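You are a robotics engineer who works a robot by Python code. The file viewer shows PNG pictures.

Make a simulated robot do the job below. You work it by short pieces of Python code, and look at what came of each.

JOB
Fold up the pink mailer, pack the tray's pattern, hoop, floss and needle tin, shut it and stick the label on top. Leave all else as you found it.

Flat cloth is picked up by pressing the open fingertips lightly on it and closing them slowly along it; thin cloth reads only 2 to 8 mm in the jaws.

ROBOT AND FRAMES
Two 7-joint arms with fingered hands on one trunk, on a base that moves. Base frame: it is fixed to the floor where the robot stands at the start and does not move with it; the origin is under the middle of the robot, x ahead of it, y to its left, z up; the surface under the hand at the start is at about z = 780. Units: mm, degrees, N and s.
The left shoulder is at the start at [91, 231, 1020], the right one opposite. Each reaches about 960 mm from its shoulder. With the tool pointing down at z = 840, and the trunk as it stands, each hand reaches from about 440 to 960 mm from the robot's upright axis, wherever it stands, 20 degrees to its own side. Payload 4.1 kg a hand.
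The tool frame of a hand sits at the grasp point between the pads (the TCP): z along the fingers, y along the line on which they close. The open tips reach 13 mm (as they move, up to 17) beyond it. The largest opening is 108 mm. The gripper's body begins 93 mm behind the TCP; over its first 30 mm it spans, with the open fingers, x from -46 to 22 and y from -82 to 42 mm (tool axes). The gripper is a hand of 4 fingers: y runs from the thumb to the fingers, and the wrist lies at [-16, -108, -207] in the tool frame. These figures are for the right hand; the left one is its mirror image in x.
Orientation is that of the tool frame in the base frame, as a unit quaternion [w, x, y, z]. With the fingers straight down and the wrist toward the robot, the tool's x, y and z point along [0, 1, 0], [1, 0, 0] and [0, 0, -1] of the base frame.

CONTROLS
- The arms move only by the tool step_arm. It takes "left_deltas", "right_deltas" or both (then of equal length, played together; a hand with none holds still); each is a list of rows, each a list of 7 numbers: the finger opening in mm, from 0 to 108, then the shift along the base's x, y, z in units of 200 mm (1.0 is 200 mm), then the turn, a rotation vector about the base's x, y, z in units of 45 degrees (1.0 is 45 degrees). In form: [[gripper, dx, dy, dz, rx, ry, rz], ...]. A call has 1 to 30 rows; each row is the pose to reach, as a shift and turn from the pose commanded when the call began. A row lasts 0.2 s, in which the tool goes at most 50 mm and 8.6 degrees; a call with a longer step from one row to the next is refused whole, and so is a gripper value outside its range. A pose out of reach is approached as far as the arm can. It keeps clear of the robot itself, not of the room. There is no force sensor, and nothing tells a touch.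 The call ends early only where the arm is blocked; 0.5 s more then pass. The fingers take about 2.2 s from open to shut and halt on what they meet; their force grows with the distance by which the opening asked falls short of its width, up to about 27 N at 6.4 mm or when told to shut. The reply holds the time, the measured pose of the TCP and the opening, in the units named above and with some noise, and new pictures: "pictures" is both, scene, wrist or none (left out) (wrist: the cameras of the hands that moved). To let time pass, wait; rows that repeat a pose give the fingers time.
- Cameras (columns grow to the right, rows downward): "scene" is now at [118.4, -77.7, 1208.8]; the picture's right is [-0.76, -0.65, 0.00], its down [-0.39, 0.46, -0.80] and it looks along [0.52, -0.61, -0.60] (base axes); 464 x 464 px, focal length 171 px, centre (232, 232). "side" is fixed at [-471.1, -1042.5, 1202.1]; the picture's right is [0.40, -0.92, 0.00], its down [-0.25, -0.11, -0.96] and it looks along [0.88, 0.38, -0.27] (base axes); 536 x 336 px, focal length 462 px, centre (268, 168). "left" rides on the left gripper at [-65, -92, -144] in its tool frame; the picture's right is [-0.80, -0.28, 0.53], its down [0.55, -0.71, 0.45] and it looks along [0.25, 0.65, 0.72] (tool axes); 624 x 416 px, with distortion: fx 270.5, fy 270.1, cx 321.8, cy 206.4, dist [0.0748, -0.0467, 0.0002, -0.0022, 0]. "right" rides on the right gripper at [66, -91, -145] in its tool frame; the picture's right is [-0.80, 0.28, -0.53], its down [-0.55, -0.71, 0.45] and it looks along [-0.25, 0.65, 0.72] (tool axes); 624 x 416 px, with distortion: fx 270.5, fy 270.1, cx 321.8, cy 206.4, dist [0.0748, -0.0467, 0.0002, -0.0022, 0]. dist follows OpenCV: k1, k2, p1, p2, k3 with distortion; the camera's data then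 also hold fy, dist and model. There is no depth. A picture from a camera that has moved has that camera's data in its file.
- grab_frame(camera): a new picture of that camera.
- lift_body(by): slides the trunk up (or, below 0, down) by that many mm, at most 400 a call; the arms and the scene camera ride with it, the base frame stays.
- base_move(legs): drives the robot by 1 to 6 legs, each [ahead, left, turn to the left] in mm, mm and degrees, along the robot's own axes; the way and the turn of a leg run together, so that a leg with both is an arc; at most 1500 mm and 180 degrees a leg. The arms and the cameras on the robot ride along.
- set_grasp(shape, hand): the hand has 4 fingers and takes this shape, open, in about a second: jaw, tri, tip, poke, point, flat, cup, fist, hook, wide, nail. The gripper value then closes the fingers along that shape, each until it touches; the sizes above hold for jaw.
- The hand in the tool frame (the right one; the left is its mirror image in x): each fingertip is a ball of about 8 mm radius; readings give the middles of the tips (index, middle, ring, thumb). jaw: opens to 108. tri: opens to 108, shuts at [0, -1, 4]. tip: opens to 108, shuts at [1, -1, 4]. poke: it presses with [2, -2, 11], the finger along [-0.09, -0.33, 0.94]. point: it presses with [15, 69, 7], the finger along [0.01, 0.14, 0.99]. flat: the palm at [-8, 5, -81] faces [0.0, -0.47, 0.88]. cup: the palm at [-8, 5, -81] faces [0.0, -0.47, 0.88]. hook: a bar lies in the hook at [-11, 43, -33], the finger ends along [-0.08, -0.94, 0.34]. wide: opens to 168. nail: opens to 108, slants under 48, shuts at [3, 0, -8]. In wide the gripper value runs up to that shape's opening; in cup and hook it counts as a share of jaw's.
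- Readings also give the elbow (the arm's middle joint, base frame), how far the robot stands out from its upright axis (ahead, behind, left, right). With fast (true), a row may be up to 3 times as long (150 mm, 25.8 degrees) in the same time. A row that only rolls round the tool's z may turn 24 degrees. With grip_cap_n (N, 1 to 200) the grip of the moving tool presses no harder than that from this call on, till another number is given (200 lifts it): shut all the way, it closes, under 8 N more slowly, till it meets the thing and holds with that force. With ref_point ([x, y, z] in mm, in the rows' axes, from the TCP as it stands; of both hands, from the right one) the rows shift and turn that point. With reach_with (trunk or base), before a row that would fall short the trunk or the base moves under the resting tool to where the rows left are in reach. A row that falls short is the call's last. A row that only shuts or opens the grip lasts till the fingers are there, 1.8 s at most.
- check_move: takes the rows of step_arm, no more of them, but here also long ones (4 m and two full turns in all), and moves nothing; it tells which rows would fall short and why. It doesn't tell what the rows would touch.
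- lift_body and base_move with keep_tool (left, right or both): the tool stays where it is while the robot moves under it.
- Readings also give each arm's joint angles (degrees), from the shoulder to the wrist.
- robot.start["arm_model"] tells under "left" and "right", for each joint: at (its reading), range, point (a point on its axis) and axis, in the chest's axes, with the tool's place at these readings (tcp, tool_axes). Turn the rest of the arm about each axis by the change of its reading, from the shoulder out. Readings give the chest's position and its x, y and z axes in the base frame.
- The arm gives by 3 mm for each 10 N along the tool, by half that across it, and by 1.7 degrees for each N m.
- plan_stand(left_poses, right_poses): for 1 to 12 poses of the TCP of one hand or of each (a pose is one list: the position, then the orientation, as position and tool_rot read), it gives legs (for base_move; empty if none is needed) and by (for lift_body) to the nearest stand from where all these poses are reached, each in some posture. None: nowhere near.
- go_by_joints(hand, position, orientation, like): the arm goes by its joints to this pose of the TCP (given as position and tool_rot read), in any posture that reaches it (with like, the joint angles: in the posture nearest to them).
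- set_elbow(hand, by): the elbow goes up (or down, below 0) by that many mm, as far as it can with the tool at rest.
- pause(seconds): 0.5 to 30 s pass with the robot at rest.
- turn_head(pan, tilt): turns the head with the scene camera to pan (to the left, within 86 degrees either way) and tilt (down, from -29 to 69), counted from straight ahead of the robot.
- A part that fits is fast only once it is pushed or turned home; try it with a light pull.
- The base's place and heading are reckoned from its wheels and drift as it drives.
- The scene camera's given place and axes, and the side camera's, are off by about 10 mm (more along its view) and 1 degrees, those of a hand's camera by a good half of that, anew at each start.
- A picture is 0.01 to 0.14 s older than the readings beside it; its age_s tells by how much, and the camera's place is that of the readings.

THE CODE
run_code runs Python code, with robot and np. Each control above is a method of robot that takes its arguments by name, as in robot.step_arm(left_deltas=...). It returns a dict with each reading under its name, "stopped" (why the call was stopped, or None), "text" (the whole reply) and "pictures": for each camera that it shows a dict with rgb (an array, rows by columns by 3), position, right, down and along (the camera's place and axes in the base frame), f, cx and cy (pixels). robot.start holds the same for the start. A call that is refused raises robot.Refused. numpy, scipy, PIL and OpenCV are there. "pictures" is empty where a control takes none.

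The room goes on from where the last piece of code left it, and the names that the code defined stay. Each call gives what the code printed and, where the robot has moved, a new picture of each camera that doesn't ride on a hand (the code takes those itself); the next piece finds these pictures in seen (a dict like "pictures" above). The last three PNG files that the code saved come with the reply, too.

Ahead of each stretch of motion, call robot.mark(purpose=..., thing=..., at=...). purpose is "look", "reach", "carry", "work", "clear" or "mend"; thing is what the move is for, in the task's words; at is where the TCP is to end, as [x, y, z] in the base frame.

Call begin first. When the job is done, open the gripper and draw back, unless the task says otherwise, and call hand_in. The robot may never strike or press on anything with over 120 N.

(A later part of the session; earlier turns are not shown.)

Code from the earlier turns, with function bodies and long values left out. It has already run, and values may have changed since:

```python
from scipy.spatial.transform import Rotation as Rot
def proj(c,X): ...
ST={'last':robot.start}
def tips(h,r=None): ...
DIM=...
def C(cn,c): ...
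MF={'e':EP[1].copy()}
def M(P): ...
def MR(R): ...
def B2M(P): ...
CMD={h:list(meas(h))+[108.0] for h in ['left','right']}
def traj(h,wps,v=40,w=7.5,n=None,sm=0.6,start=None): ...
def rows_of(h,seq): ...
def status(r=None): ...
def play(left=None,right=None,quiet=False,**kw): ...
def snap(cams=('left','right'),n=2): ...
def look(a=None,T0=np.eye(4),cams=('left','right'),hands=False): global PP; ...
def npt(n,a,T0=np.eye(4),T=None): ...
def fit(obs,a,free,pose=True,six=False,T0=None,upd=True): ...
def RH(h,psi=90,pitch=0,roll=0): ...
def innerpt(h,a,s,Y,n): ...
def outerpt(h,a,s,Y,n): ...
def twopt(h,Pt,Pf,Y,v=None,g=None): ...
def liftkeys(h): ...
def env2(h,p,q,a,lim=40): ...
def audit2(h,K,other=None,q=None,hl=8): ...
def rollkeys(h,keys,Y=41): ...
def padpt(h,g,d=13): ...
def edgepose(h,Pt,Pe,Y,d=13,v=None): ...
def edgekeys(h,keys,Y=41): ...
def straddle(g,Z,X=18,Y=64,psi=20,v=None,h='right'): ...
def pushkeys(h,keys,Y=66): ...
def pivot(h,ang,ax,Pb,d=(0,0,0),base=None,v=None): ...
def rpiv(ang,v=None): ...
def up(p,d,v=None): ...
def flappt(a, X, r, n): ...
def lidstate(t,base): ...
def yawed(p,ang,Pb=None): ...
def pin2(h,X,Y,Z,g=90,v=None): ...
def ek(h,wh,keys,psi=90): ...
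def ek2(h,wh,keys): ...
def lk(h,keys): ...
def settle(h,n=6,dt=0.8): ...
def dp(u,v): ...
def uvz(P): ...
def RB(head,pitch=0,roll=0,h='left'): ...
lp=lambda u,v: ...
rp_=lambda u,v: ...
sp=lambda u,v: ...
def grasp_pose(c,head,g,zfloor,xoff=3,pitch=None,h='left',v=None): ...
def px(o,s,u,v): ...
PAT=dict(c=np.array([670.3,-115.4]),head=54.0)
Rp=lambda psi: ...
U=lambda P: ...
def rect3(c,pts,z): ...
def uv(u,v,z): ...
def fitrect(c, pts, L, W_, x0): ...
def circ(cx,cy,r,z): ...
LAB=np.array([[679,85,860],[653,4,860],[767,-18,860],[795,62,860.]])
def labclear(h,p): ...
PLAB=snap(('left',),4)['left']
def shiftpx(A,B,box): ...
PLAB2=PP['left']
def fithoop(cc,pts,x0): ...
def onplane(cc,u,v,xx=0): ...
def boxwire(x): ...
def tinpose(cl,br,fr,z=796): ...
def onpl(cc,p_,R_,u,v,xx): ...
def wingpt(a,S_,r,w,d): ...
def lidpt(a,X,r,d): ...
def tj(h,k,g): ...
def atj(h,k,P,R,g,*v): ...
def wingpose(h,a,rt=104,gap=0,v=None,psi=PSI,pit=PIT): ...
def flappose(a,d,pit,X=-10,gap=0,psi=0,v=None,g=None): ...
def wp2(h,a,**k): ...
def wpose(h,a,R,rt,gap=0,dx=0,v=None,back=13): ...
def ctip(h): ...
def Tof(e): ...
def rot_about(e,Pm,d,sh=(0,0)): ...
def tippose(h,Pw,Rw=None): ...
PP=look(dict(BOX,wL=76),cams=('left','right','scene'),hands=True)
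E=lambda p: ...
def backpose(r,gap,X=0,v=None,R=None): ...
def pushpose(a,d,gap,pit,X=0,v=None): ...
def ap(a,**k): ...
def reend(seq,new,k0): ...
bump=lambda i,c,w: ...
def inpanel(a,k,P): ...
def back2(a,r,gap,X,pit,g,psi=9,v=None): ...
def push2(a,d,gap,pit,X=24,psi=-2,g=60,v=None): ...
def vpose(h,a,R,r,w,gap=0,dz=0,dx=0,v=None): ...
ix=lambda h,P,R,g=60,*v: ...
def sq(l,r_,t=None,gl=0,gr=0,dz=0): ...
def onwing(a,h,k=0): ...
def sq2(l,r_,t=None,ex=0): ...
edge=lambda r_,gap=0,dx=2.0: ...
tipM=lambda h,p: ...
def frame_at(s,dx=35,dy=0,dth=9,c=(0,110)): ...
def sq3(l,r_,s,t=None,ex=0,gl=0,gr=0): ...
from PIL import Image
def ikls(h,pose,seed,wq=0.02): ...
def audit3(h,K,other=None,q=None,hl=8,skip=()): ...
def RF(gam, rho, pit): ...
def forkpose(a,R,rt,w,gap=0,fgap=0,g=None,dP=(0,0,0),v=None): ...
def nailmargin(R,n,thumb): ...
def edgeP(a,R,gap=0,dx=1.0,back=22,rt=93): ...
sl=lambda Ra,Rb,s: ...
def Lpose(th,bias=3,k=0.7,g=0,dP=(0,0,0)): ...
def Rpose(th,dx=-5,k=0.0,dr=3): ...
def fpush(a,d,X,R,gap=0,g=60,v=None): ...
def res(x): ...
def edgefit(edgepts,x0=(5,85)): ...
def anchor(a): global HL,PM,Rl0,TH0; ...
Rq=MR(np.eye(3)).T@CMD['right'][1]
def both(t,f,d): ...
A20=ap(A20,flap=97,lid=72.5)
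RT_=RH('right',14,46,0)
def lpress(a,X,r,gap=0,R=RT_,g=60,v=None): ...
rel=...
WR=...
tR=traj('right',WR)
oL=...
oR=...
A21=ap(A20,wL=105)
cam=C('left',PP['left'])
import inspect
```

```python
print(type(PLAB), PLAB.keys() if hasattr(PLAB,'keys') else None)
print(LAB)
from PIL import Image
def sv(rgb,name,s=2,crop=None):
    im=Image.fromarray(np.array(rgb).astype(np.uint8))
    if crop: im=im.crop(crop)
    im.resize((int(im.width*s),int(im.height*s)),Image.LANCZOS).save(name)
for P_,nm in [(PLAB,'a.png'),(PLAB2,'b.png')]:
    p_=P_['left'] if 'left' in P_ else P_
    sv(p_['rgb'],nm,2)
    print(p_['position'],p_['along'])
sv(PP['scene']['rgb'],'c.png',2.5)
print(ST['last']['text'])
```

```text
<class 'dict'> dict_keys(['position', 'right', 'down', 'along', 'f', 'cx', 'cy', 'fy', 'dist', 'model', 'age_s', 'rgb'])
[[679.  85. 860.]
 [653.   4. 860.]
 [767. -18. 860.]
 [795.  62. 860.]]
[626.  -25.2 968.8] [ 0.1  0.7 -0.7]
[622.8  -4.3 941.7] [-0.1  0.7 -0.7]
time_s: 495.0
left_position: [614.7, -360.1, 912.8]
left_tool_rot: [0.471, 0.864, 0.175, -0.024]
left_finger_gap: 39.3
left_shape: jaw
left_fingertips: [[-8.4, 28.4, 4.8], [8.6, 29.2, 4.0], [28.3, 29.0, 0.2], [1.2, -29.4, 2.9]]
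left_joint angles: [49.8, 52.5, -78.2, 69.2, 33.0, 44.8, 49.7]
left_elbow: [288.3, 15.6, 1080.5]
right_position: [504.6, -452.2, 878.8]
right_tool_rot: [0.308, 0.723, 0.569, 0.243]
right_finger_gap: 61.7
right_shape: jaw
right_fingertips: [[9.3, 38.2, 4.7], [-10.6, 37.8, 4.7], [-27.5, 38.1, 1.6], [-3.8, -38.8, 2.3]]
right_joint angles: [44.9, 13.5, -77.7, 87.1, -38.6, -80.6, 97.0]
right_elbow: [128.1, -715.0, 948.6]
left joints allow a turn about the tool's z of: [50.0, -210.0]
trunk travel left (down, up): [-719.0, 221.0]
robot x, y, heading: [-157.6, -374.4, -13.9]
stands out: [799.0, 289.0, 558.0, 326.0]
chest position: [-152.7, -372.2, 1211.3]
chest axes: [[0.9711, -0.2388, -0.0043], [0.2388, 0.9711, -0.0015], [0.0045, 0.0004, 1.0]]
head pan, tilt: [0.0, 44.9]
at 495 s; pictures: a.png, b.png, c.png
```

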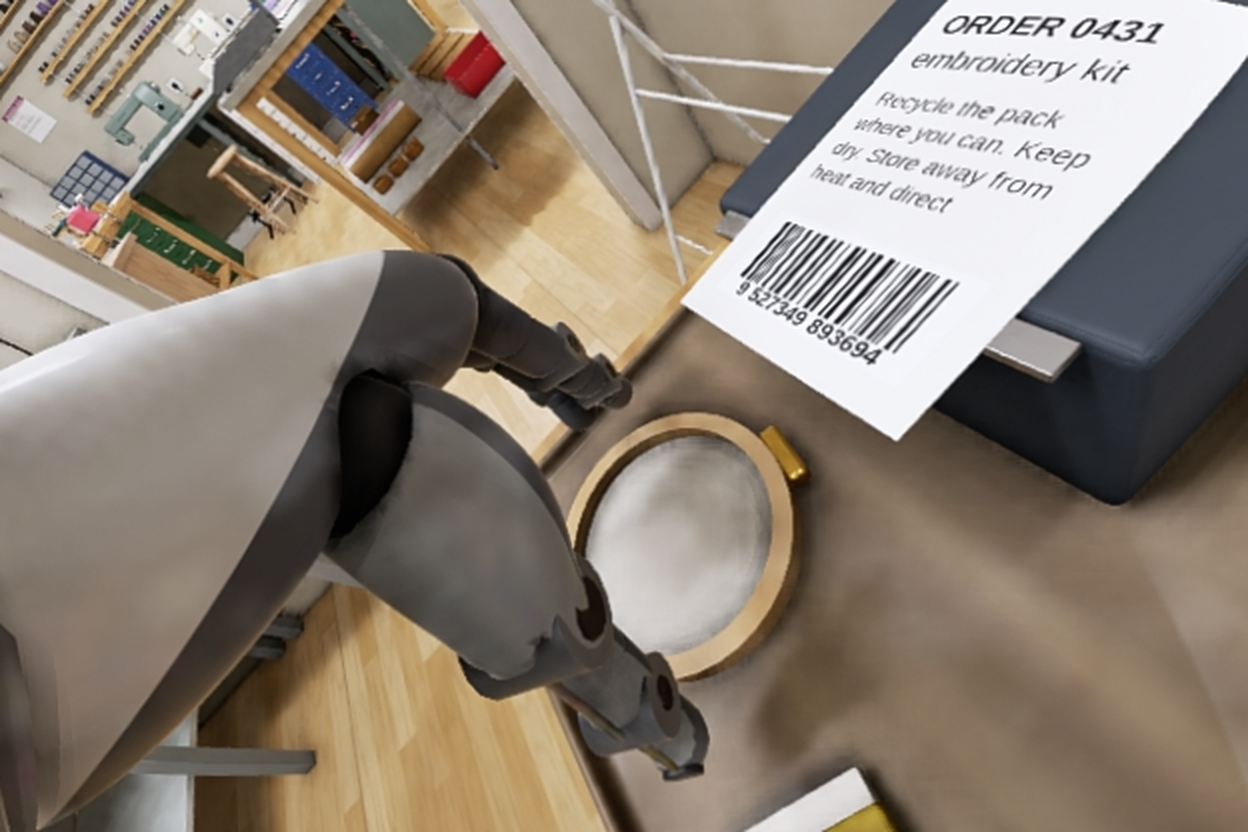

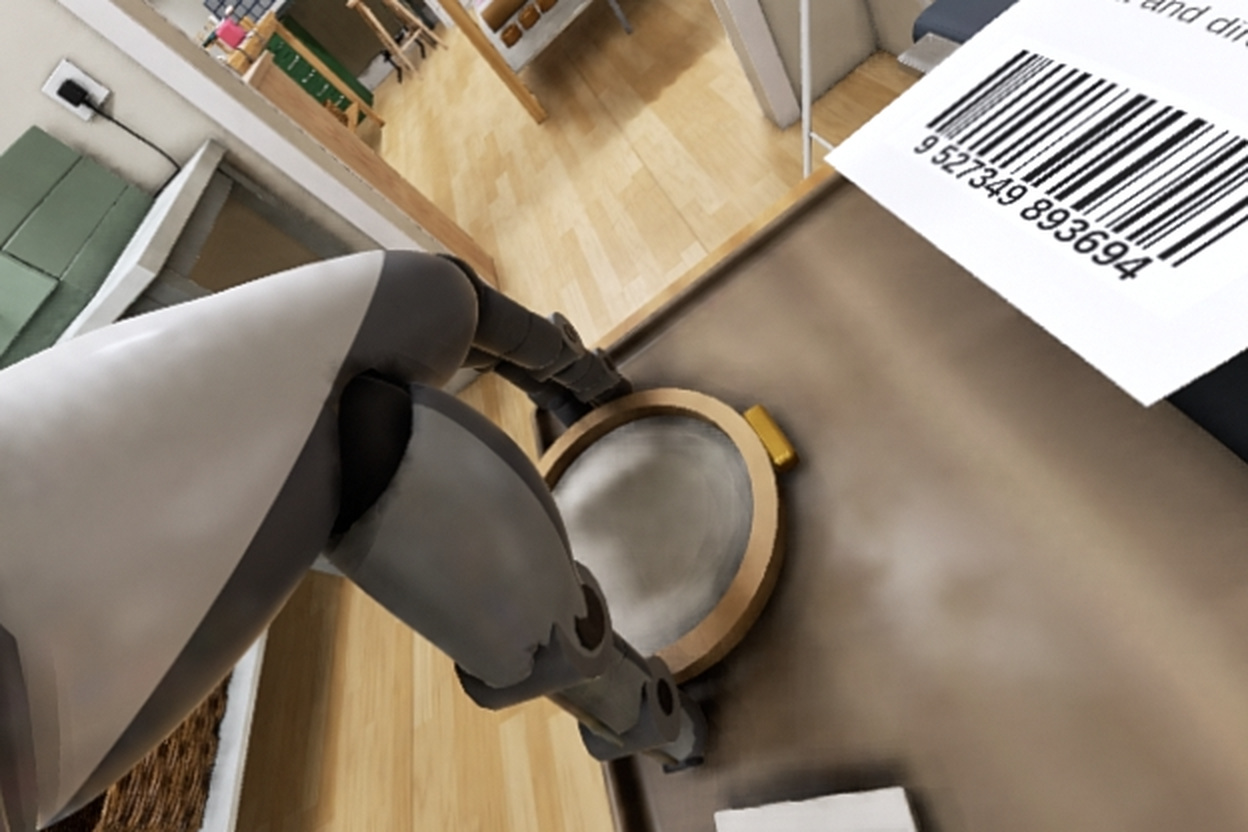

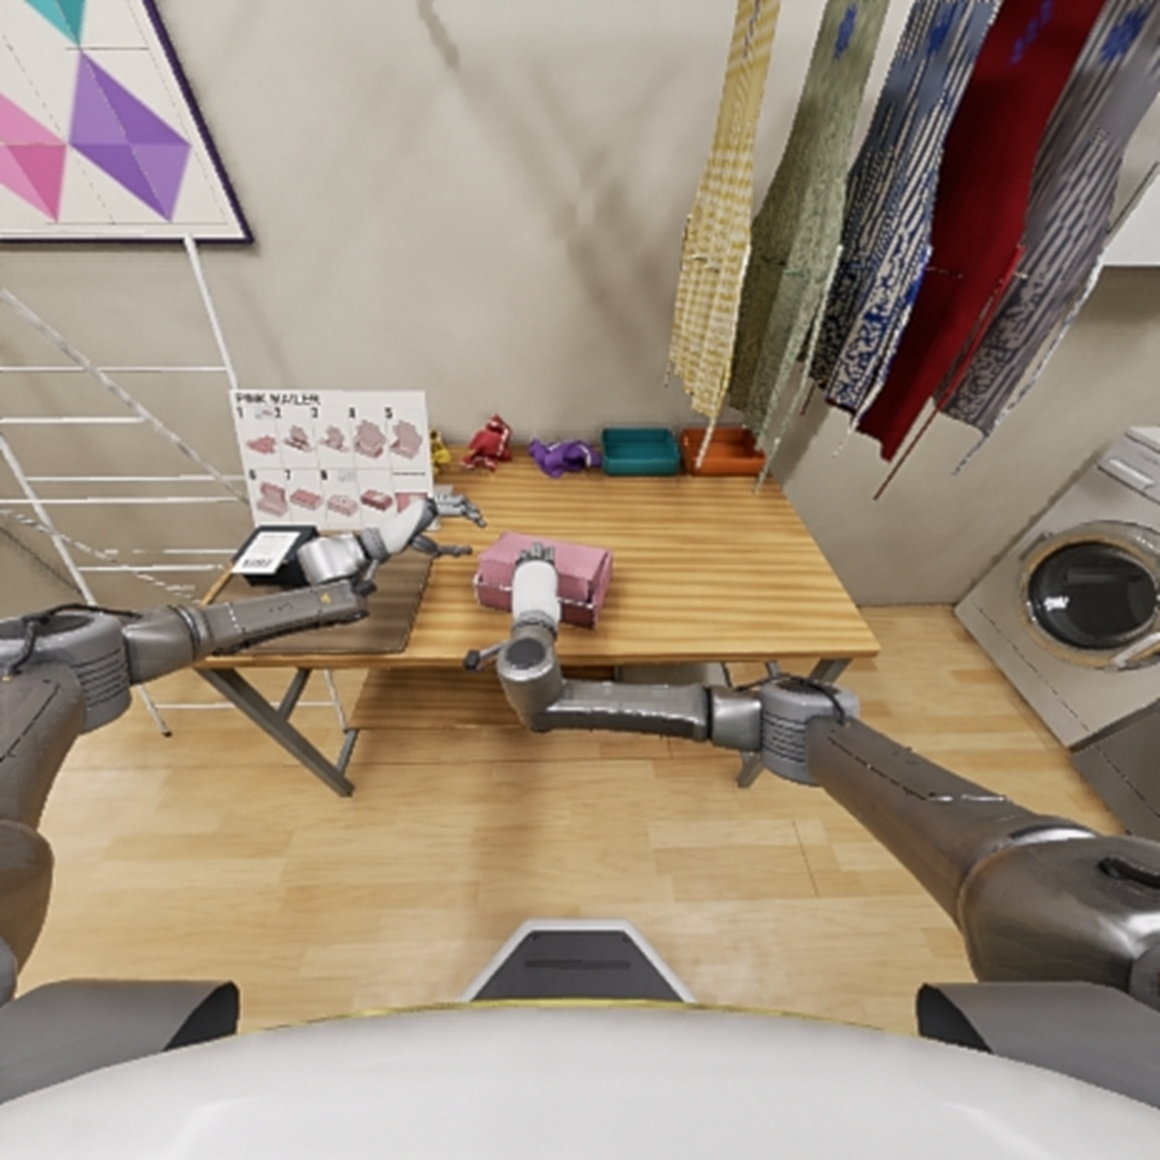

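```python
Rnow=MR(np.eye(3)).T@CMD['right'][1]
print(Rot.from_matrix(Rnow@RT_.T).as_rotvec(degrees=True), Rot.from_matrix(Rnow@RH('right',0,46).T).as_rotvec(degrees=True))
o=lidpt(A21,0,0,0); ex=lidpt(A21,1,0,0)-o; er=lidpt(A21,0,1,0)-o; ed=lidpt(A21,0,0,1)-o
for k in ['index','middle','thumb']:
    t=B2M(CMD['right'][0]+CMD['right'][1]@tj('right',k,60)); print(k,t.round(1),[round((t-o)@e,1) for e in (ex,er,ed)])
print([B2M(t).round(1) for t in tips('right')])
```

```text
[-0.  -0.   2.5] [ 0.  -0.  16.5]
index [-14.8  29.  123.6] [np.float64(-14.8), np.float64(132.3), np.float64(6.5)]
middle [  3.2  34.3 123.6] [np.float64(3.2), np.float64(127.3), np.float64(8.4)]
thumb [ 12.9 -19.3  69.7] [np.float64(12.9), np.float64(159.4), np.float64(-60.5)]
[array([-14.1,  29.2, 122.7]), array([  5.1,  34.6, 122.4]), array([ 21.9,  37.5, 124.8]), array([ 14.1, -19.8,  68.8])]
at 495 s; pictures: none, as the robot has not moved
```

```python
K=[(lpress(ap(A21,lid=t),3.2,127.3,-0.2,Rnow,60),ap(A21,lid=t,flap=92)) for t in [72,76,80,84,88,91.5,93]]
audit3('right',K,other=CMD['left'],hl=14,skip=('lid/',))
for p,a in K: print([B2M(p[0]+p[1]@tj('right',k,60)).round(1).tolist() for k in ['index','middle','thumb']])
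print(robot.check_move(right_deltas=rows_of('right',[k[0] for k in K]))['text'])
```

```text
[ 2.  3. 98.] 60 [45, 13, -78, 87, -38, -80, 97]  {} {'f/thumb': 11.1, 'flap/index': 2.8, 'flap/middle': 8.1, 'flap/ring': 12.6, 'flap/thumb': 7.8}
[ 2. -0. 90.] 60 [44, 13, -78, 86, -39, -80, 98]  {} {'flap/index': 3.3, 'flap/middle': 8.8, 'flap/ring': 12.9, 'flap/thumb': 12.4}
[ 2. -3. 82.] 60 [44, 13, -79, 85, -40, -80, 99]  {} {'flap/index': 3.8, 'flap/middle': 9.3, 'flap/ring': 13.3}
[ 2. -5. 73.] 60 [43, 13, -79, 84, -40, -80, 100]  {} {'flap/index': 4.2, 'flap/middle': 9.6, 'flap/ring': 13.6}
[ 2. -6. 64.] 60 [43, 12, -80, 83, -41, -79, 101]  {} {'flap/index': 4.7, 'flap/middle': 9.9, 'flap/ring': 13.8}
[ 2. -7. 56.] 60 [43, 12, -80, 82, -41, -79, 102]  {'tbl/thumb': 18} {'f/index': 9.3, 'flap/index': 5.1, 'flap/middle': 10.1, 'flap/ring': 13.8}
[ 2. -7. 53.] 60 [43, 12, -80, 81, -42, -79, 102]  {'tbl/thumb': 15} {'f/index': 7.1, 'f/middle': 12.5, 'flap/index': 5.1, 'flap/middle': 10.2, 'flap/ring': 13.8}
[[-14.8, 28.7, 122.9], [3.2, 34.0, 122.9], [12.9, -19.5, 69.0]]
[[-14.8, 25.4, 114.7], [3.2, 30.8, 114.7], [12.9, -22.8, 60.7]]
[[-14.8, 22.7, 106.2], [3.2, 28.1, 106.2], [12.9, -25.5, 52.3]]
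[[-14.8, 20.6, 97.5], [3.2, 25.9, 97.5], [12.9, -27.7, 43.6]]
[[-14.8, 19.1, 88.7], [3.2, 24.4, 88.7], [12.9, -29.1, 34.8]]
[[-14.8, 18.3, 81.0], [3.2, 23.6, 81.0], [12.9, -30.0, 27.1]]
[[-14.8, 18.1, 77.6], [3.2, 23.4, 77.6], [12.9, -30.2, 23.7]]
every row is in reach
right fingertips at the last pose, as now bent (base frame): [[526.0, -445.0, 858.0], [522.0, -464.0, 858.0], [516.0, -480.0, 860.0], [470.0, -445.0, 804.0]]
at 495 s; pictures: scene, side
```

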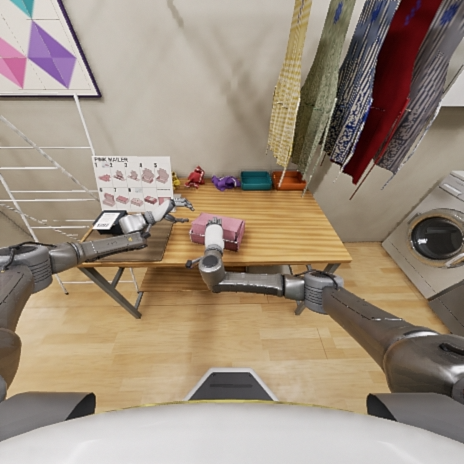

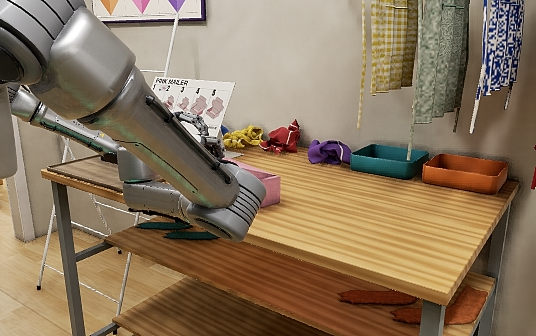

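```python
W_=[lpress(ap(A21,lid=t),3.2,127.3,-0.2,Rnow,60) for t in [76,80,83,86]]
Wend=lpress(ap(A21,lid=91.5),3.2,127.3,-0.2,Rnow,60)
robot.mark(purpose='work',thing='lid of the pink mailer (press shut)',at=Wend[0].round().tolist())
play(right=traj('right',W_,v=7))
A22=ap(A21,lid=86,flap=93,wL=100)
look(A22,cams=('left','right','scene'))
```

```text
left M [-131.5   52.4  132.6] err [ 0.8  1.3 -1. ] rot 0.6 gap 39.3 q [50, 52, -78, 69, 33, 45, 50] elb [-293. -418.  300.]
right M [ 3.4 -6.7 71. ] err [ 1.5 -0.9  2.4] rot 0.1 gap 60.8 q [44, 13, -80, 84, -40, -80, 100] elb [ 415. -206.  160.]
at 497 s; pictures: scene, side, a.png, b.png, c.png
```

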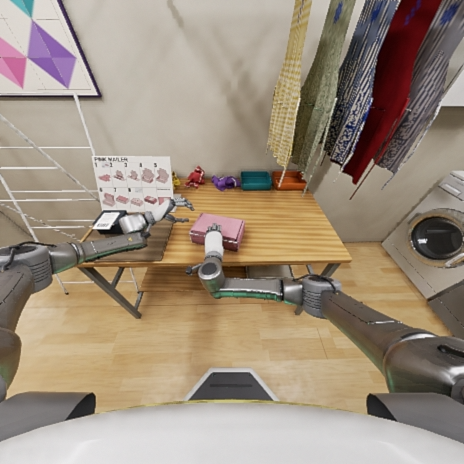

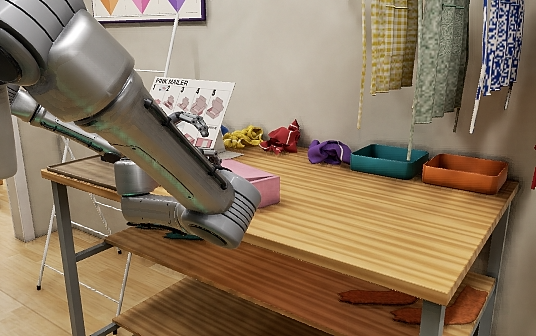

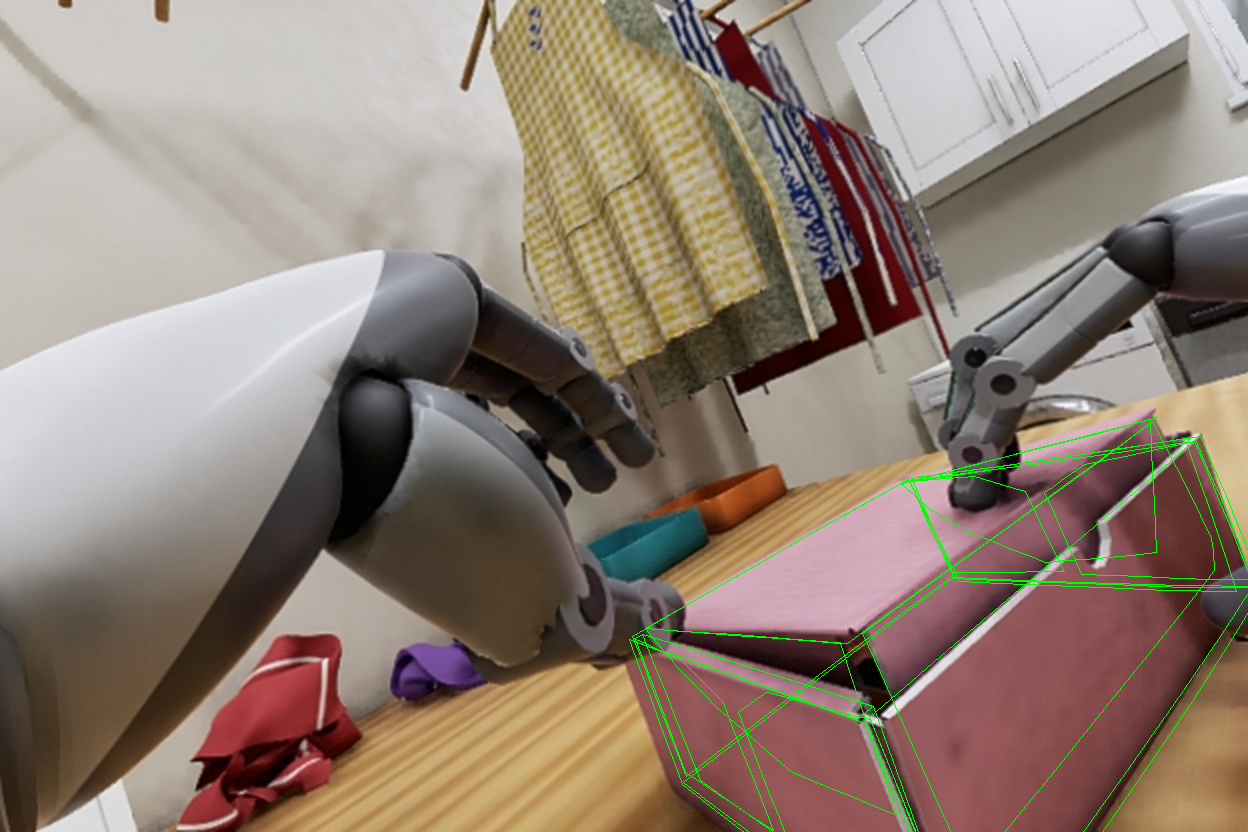

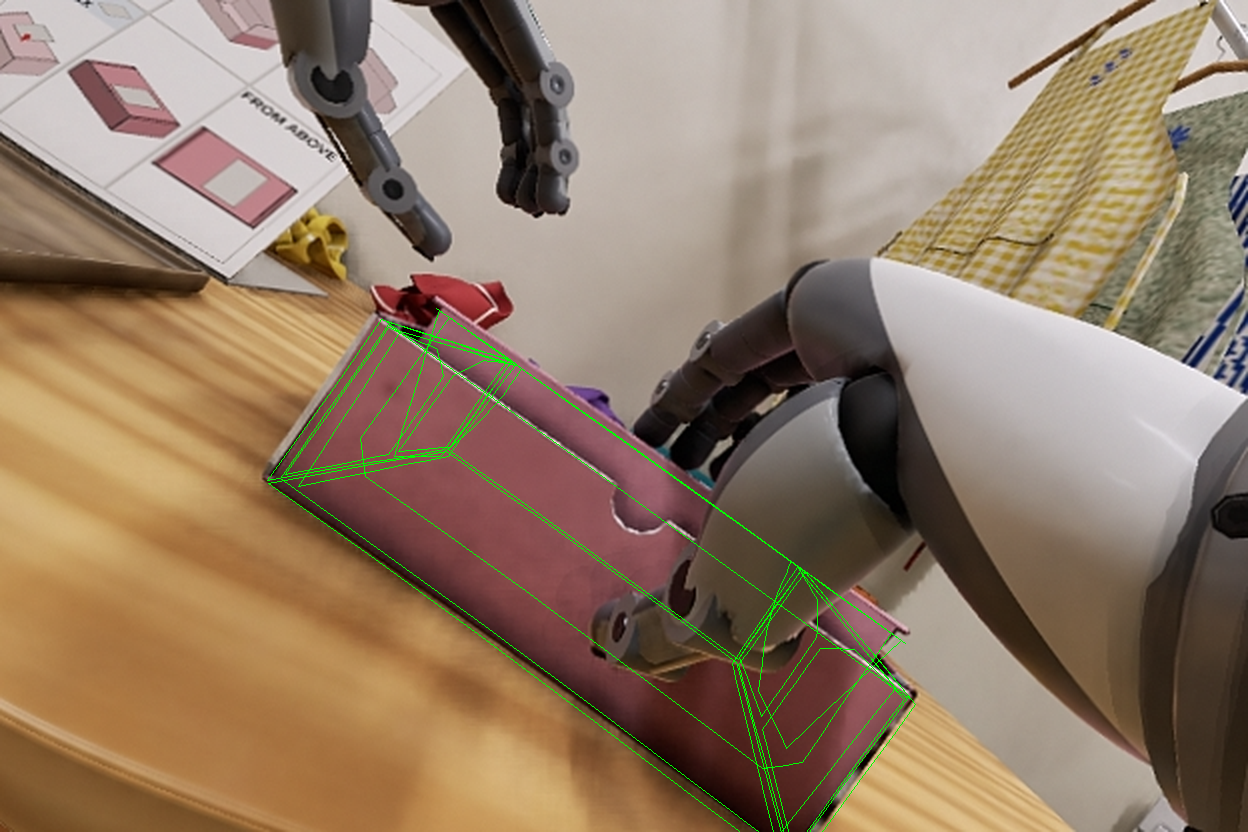

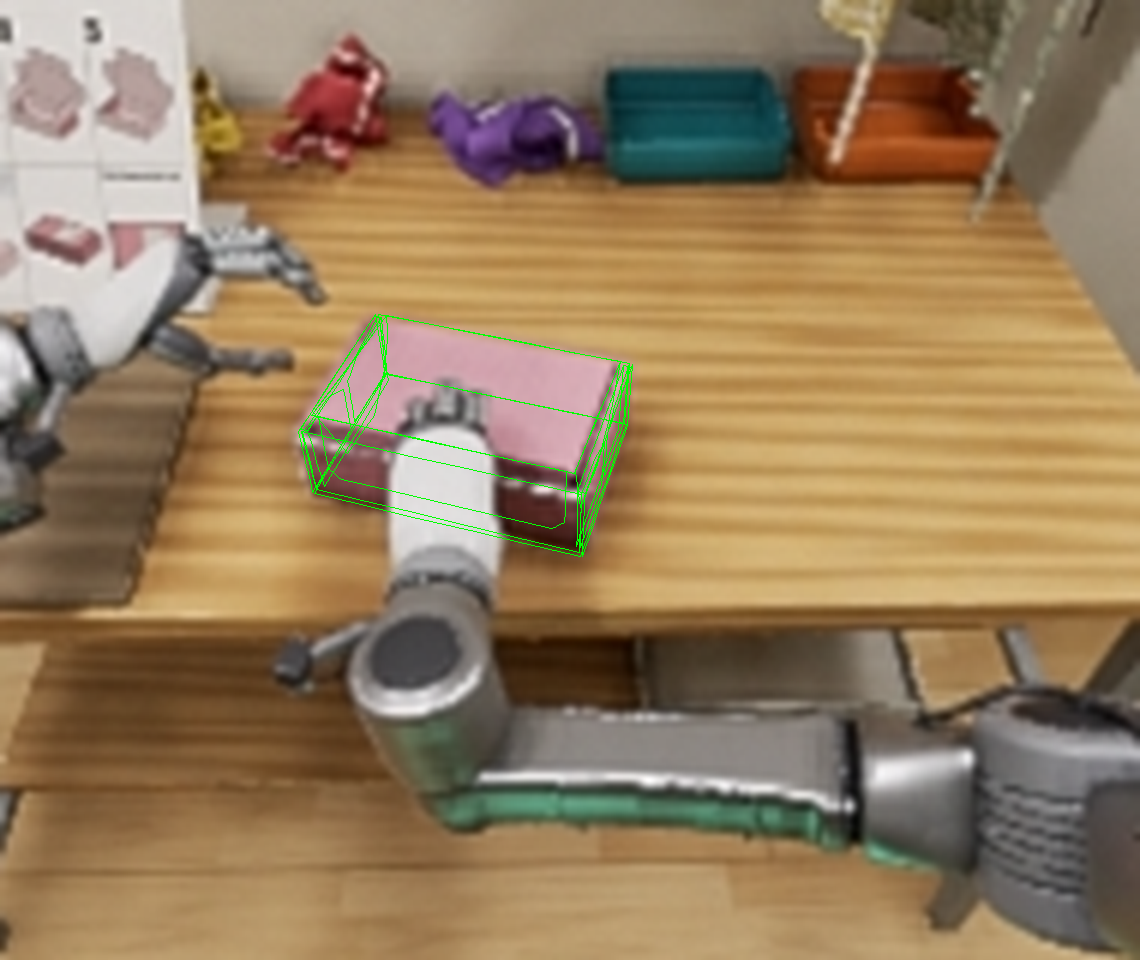

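```python
W_=[lpress(ap(A21,lid=t),3.2,127.3,-0.2,Rnow,60) for t in [88,90,92.5]]
robot.mark(purpose='work',thing='lid of the pink mailer (press shut)',at=W_[-1][0].round().tolist())
play(right=traj('right',W_,v=5))
A22=ap(A21,lid=91.3,flap=90,wL=100)
look(A22,cams=('left','right','side'))
```

```text
left M [-133.7   51.1  131.8] err [-1.4 -0.  -1.8] rot 0.6 gap 39.3 q [50, 52, -78, 69, 33, 45, 50] elb [-294. -416.  298.]
right M [ 2.8 -7.9 58.8] err [ 0.9 -0.5  4.6] rot 0.6 gap 63.9 q [43, 12, -80, 82, -42, -79, 102] elb [ 412. -204.  155.]
at 498 s; pictures: scene, side, a.png, b.png, c.png
```

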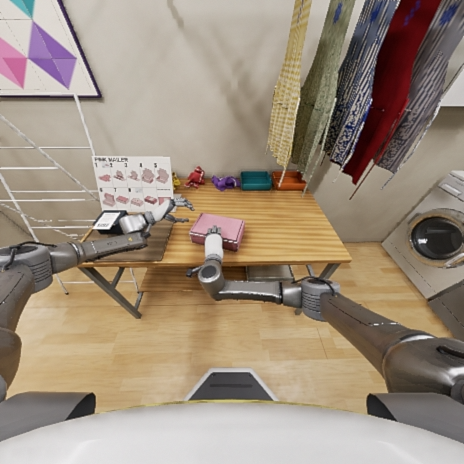

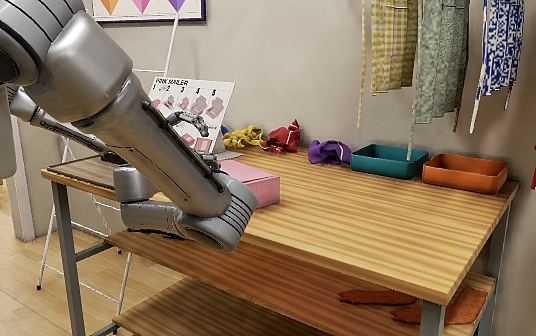

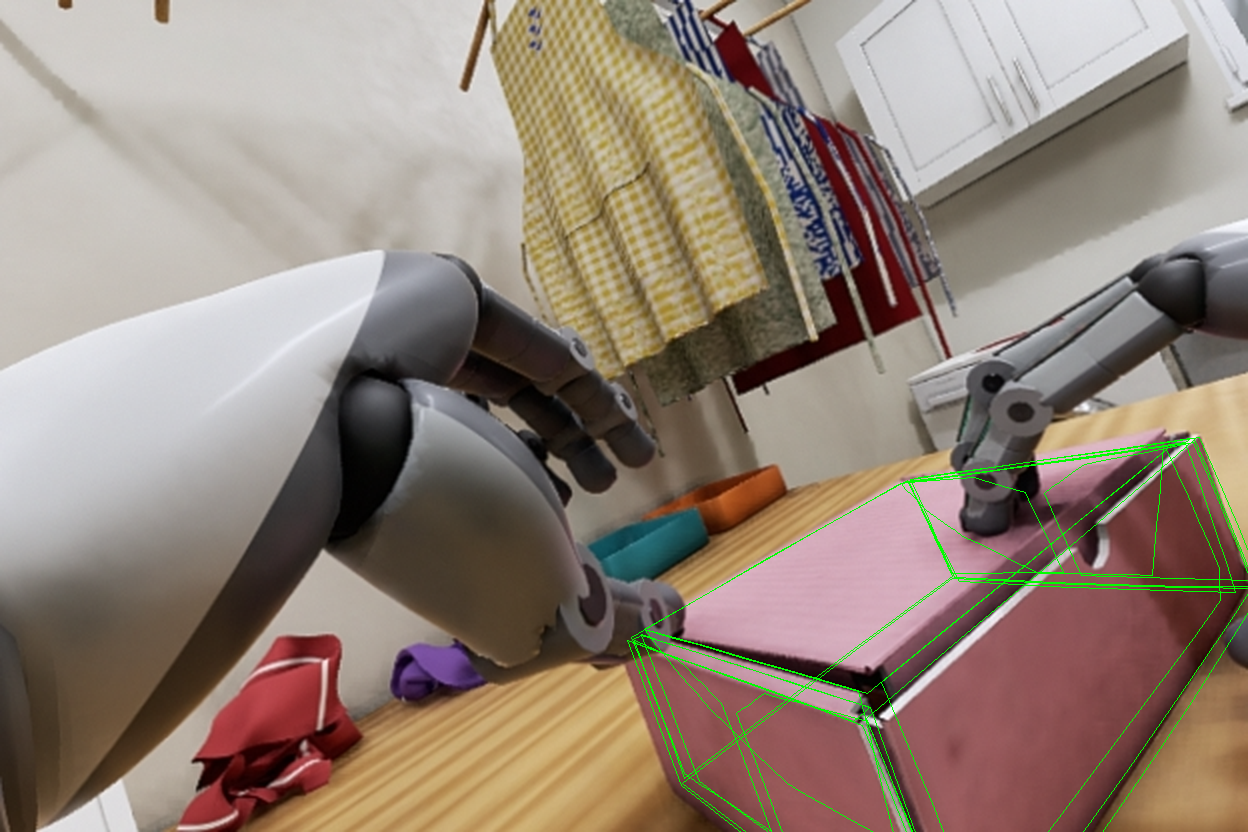

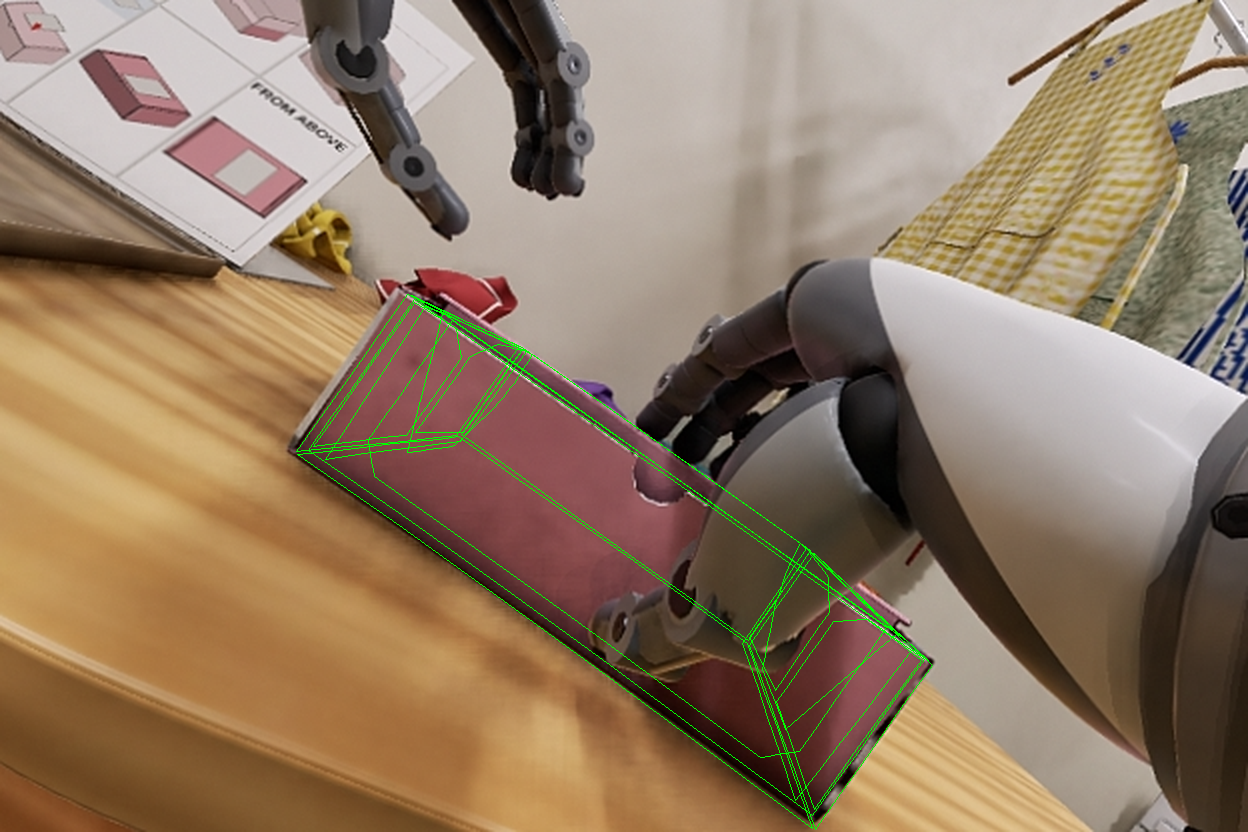

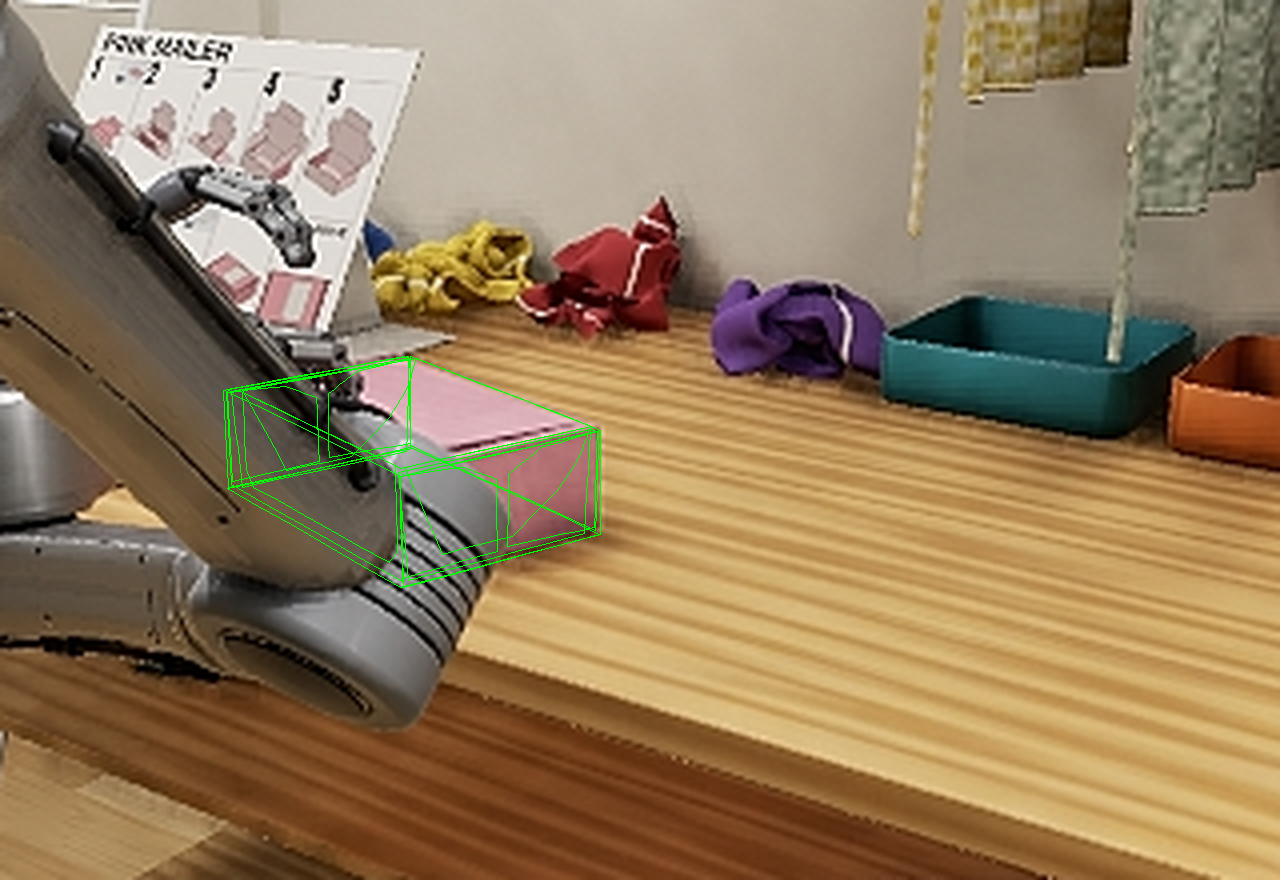

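```python
PC1=PP
sv(PP['left']['rgb'],'a.png',4,(300,190,624,416))
sv(PP['right']['rgb'],'b.png',3.6,(130,130,480,416))
print(ST['last']['right_fingertips'],[B2M(t).round(1) for t in tips('right')])
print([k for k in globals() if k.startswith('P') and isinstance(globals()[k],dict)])
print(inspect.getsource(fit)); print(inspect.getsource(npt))
```

```text
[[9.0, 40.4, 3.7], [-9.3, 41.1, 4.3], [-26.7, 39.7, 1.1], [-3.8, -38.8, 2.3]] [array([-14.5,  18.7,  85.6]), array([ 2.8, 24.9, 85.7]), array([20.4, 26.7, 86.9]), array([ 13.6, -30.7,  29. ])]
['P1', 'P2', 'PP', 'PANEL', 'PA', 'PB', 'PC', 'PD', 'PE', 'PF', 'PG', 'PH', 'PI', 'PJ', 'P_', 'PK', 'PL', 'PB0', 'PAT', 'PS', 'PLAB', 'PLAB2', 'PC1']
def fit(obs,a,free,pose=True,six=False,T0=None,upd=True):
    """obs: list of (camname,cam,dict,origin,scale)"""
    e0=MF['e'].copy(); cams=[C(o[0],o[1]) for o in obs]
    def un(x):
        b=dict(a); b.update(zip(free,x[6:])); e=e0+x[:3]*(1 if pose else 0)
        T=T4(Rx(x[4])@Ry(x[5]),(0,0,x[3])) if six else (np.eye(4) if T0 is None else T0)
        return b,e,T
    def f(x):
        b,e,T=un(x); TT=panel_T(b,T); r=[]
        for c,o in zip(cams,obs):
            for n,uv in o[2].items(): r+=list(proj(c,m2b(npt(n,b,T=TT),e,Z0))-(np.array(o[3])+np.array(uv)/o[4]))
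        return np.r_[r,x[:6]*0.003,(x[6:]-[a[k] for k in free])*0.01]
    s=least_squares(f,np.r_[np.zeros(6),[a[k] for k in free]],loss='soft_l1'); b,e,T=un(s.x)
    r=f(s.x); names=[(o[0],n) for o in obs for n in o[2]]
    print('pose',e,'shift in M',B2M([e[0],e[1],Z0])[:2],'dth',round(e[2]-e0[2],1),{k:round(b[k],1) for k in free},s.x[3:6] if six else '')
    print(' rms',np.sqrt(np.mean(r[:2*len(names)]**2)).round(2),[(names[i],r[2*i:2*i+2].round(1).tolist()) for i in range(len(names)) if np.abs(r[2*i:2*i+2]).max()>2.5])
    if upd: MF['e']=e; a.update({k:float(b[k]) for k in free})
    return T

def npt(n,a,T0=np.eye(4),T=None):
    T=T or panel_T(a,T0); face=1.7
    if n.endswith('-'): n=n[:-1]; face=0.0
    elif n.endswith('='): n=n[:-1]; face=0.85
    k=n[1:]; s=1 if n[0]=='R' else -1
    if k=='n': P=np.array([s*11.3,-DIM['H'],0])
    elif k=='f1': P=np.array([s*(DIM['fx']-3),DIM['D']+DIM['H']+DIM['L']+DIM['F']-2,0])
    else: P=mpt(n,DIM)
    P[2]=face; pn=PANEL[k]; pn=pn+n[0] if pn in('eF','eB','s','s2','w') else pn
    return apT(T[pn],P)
at 498 s; pictures: a.png, b.png
```

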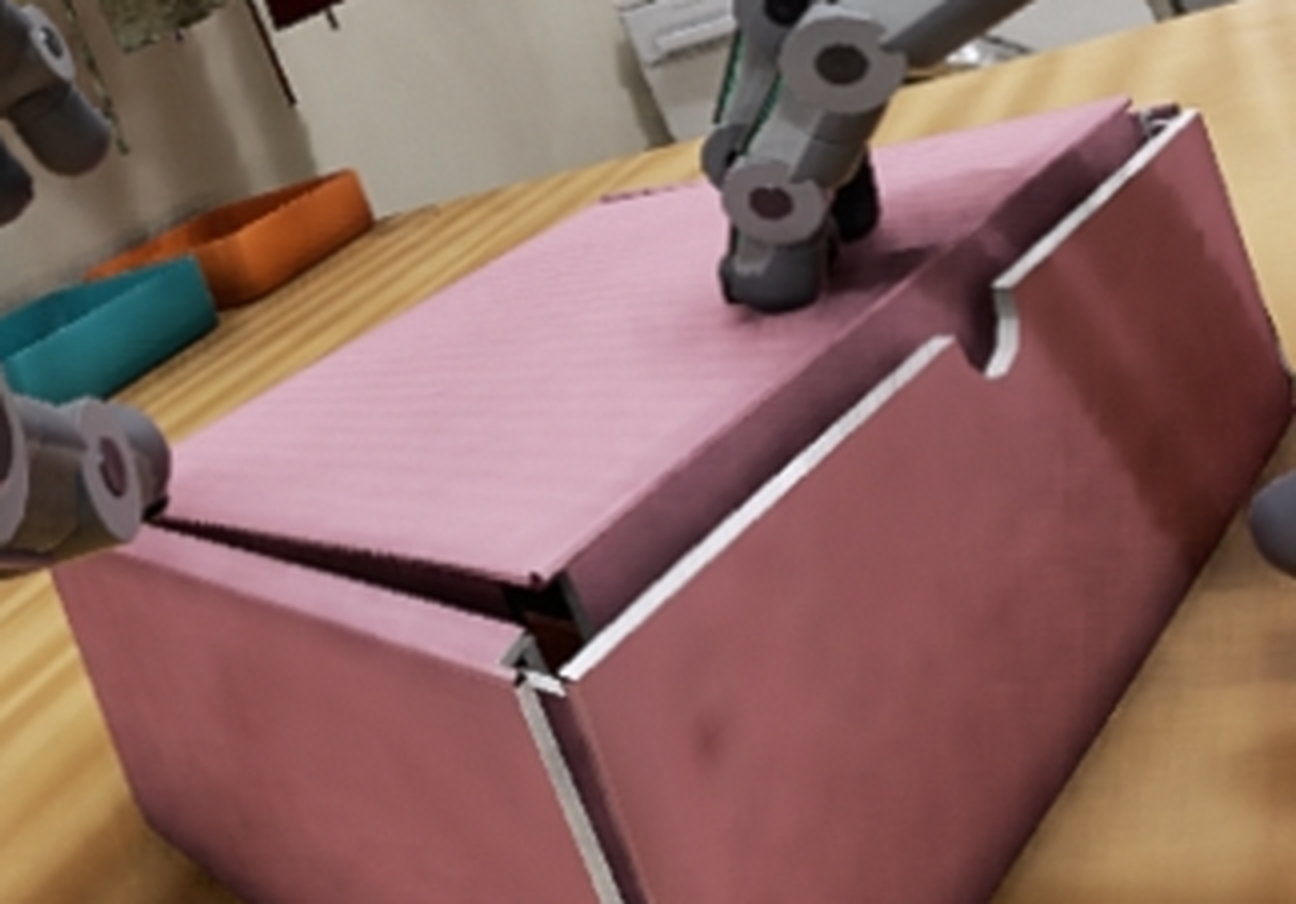

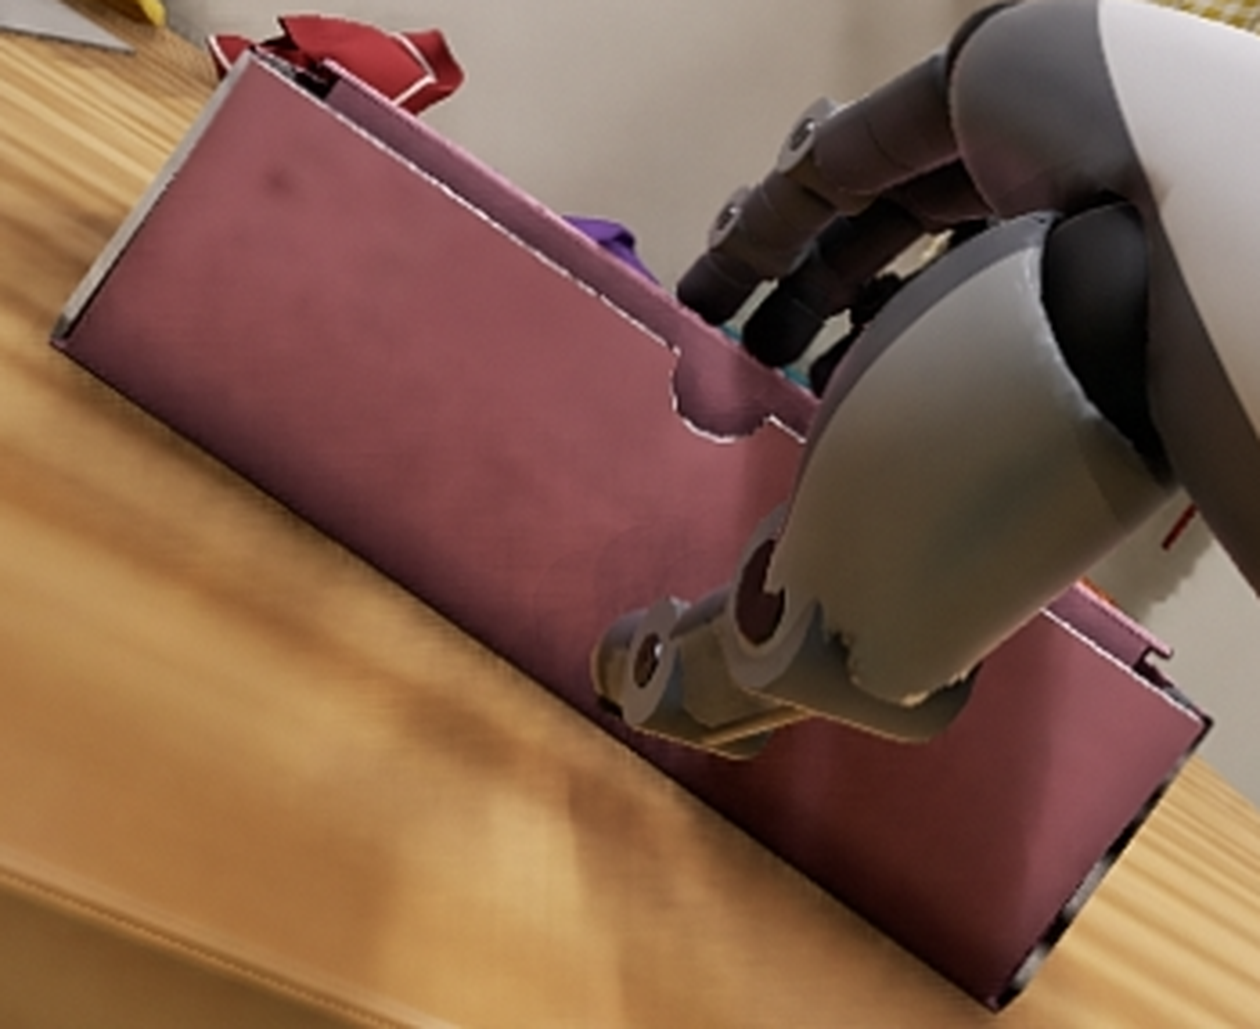

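```python
def isPic(d): return isinstance(d,dict) and ('rgb' in d or any(isinstance(v,dict) and 'rgb' in v for v in d.values()))
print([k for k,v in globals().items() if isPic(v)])
print(PAT if not isPic(PAT) else 'pic')
import glob,os
fs=sorted(glob.glob('*.png'),key=os.path.getmtime); print(fs[-40:])
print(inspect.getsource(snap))
print(DIM)
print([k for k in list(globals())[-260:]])
```

```text
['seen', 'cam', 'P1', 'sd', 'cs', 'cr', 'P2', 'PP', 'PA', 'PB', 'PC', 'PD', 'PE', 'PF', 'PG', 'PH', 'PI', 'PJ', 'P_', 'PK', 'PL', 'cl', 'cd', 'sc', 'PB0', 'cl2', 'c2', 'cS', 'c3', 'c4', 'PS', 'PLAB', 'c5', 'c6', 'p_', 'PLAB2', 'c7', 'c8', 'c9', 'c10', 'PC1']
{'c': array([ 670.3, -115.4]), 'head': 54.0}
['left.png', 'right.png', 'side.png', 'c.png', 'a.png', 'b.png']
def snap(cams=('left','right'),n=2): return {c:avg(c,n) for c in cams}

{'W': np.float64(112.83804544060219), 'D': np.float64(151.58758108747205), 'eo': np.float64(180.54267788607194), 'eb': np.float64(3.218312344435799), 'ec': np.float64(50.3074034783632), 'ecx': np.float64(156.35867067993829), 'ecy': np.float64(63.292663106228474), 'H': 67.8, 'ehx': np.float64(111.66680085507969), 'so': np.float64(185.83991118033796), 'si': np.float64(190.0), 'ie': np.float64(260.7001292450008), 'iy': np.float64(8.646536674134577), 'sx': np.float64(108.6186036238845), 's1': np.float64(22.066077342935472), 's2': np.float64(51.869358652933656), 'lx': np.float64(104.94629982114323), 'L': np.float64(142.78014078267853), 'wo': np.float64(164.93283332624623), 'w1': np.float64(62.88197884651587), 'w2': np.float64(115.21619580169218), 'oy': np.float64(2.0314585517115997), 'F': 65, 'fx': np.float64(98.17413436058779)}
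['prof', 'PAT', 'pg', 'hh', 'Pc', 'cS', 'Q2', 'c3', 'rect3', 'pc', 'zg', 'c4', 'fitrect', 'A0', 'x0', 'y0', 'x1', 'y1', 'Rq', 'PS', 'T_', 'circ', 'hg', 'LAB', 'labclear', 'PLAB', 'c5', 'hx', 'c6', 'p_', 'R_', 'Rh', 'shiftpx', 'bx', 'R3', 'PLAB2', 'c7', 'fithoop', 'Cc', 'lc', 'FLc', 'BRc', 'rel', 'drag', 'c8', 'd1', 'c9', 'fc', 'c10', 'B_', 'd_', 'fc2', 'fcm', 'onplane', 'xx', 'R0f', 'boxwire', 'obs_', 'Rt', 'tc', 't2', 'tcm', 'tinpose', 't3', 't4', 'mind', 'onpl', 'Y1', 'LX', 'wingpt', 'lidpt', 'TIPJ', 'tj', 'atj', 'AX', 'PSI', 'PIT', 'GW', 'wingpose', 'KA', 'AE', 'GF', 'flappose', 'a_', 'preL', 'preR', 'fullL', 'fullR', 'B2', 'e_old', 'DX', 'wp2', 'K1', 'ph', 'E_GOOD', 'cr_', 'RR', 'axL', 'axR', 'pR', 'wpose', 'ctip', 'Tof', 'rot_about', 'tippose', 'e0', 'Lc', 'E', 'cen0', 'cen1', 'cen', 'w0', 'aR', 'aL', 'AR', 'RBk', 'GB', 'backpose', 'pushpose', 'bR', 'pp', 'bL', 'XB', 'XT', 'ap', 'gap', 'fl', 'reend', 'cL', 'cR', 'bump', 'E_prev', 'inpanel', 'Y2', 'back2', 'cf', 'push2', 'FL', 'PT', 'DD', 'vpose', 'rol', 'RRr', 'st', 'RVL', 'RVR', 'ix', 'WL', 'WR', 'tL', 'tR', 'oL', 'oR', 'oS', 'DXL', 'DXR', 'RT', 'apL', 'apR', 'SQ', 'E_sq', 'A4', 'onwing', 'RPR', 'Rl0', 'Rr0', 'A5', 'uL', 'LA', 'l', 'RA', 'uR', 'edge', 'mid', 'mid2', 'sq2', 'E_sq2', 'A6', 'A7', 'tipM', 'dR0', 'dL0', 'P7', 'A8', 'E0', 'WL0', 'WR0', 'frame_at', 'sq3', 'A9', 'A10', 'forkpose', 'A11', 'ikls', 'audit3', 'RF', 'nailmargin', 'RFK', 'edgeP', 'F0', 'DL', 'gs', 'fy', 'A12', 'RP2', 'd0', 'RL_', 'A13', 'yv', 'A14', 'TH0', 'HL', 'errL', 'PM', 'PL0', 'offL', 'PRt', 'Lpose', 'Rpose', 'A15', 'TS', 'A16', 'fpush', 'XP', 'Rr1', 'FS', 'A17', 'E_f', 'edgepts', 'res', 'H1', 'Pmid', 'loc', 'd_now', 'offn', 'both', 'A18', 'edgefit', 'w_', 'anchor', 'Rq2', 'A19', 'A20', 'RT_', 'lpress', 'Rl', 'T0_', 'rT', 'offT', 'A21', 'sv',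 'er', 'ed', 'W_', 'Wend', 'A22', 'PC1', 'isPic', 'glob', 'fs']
at 498 s; pictures: none, as the robot has not moved
```

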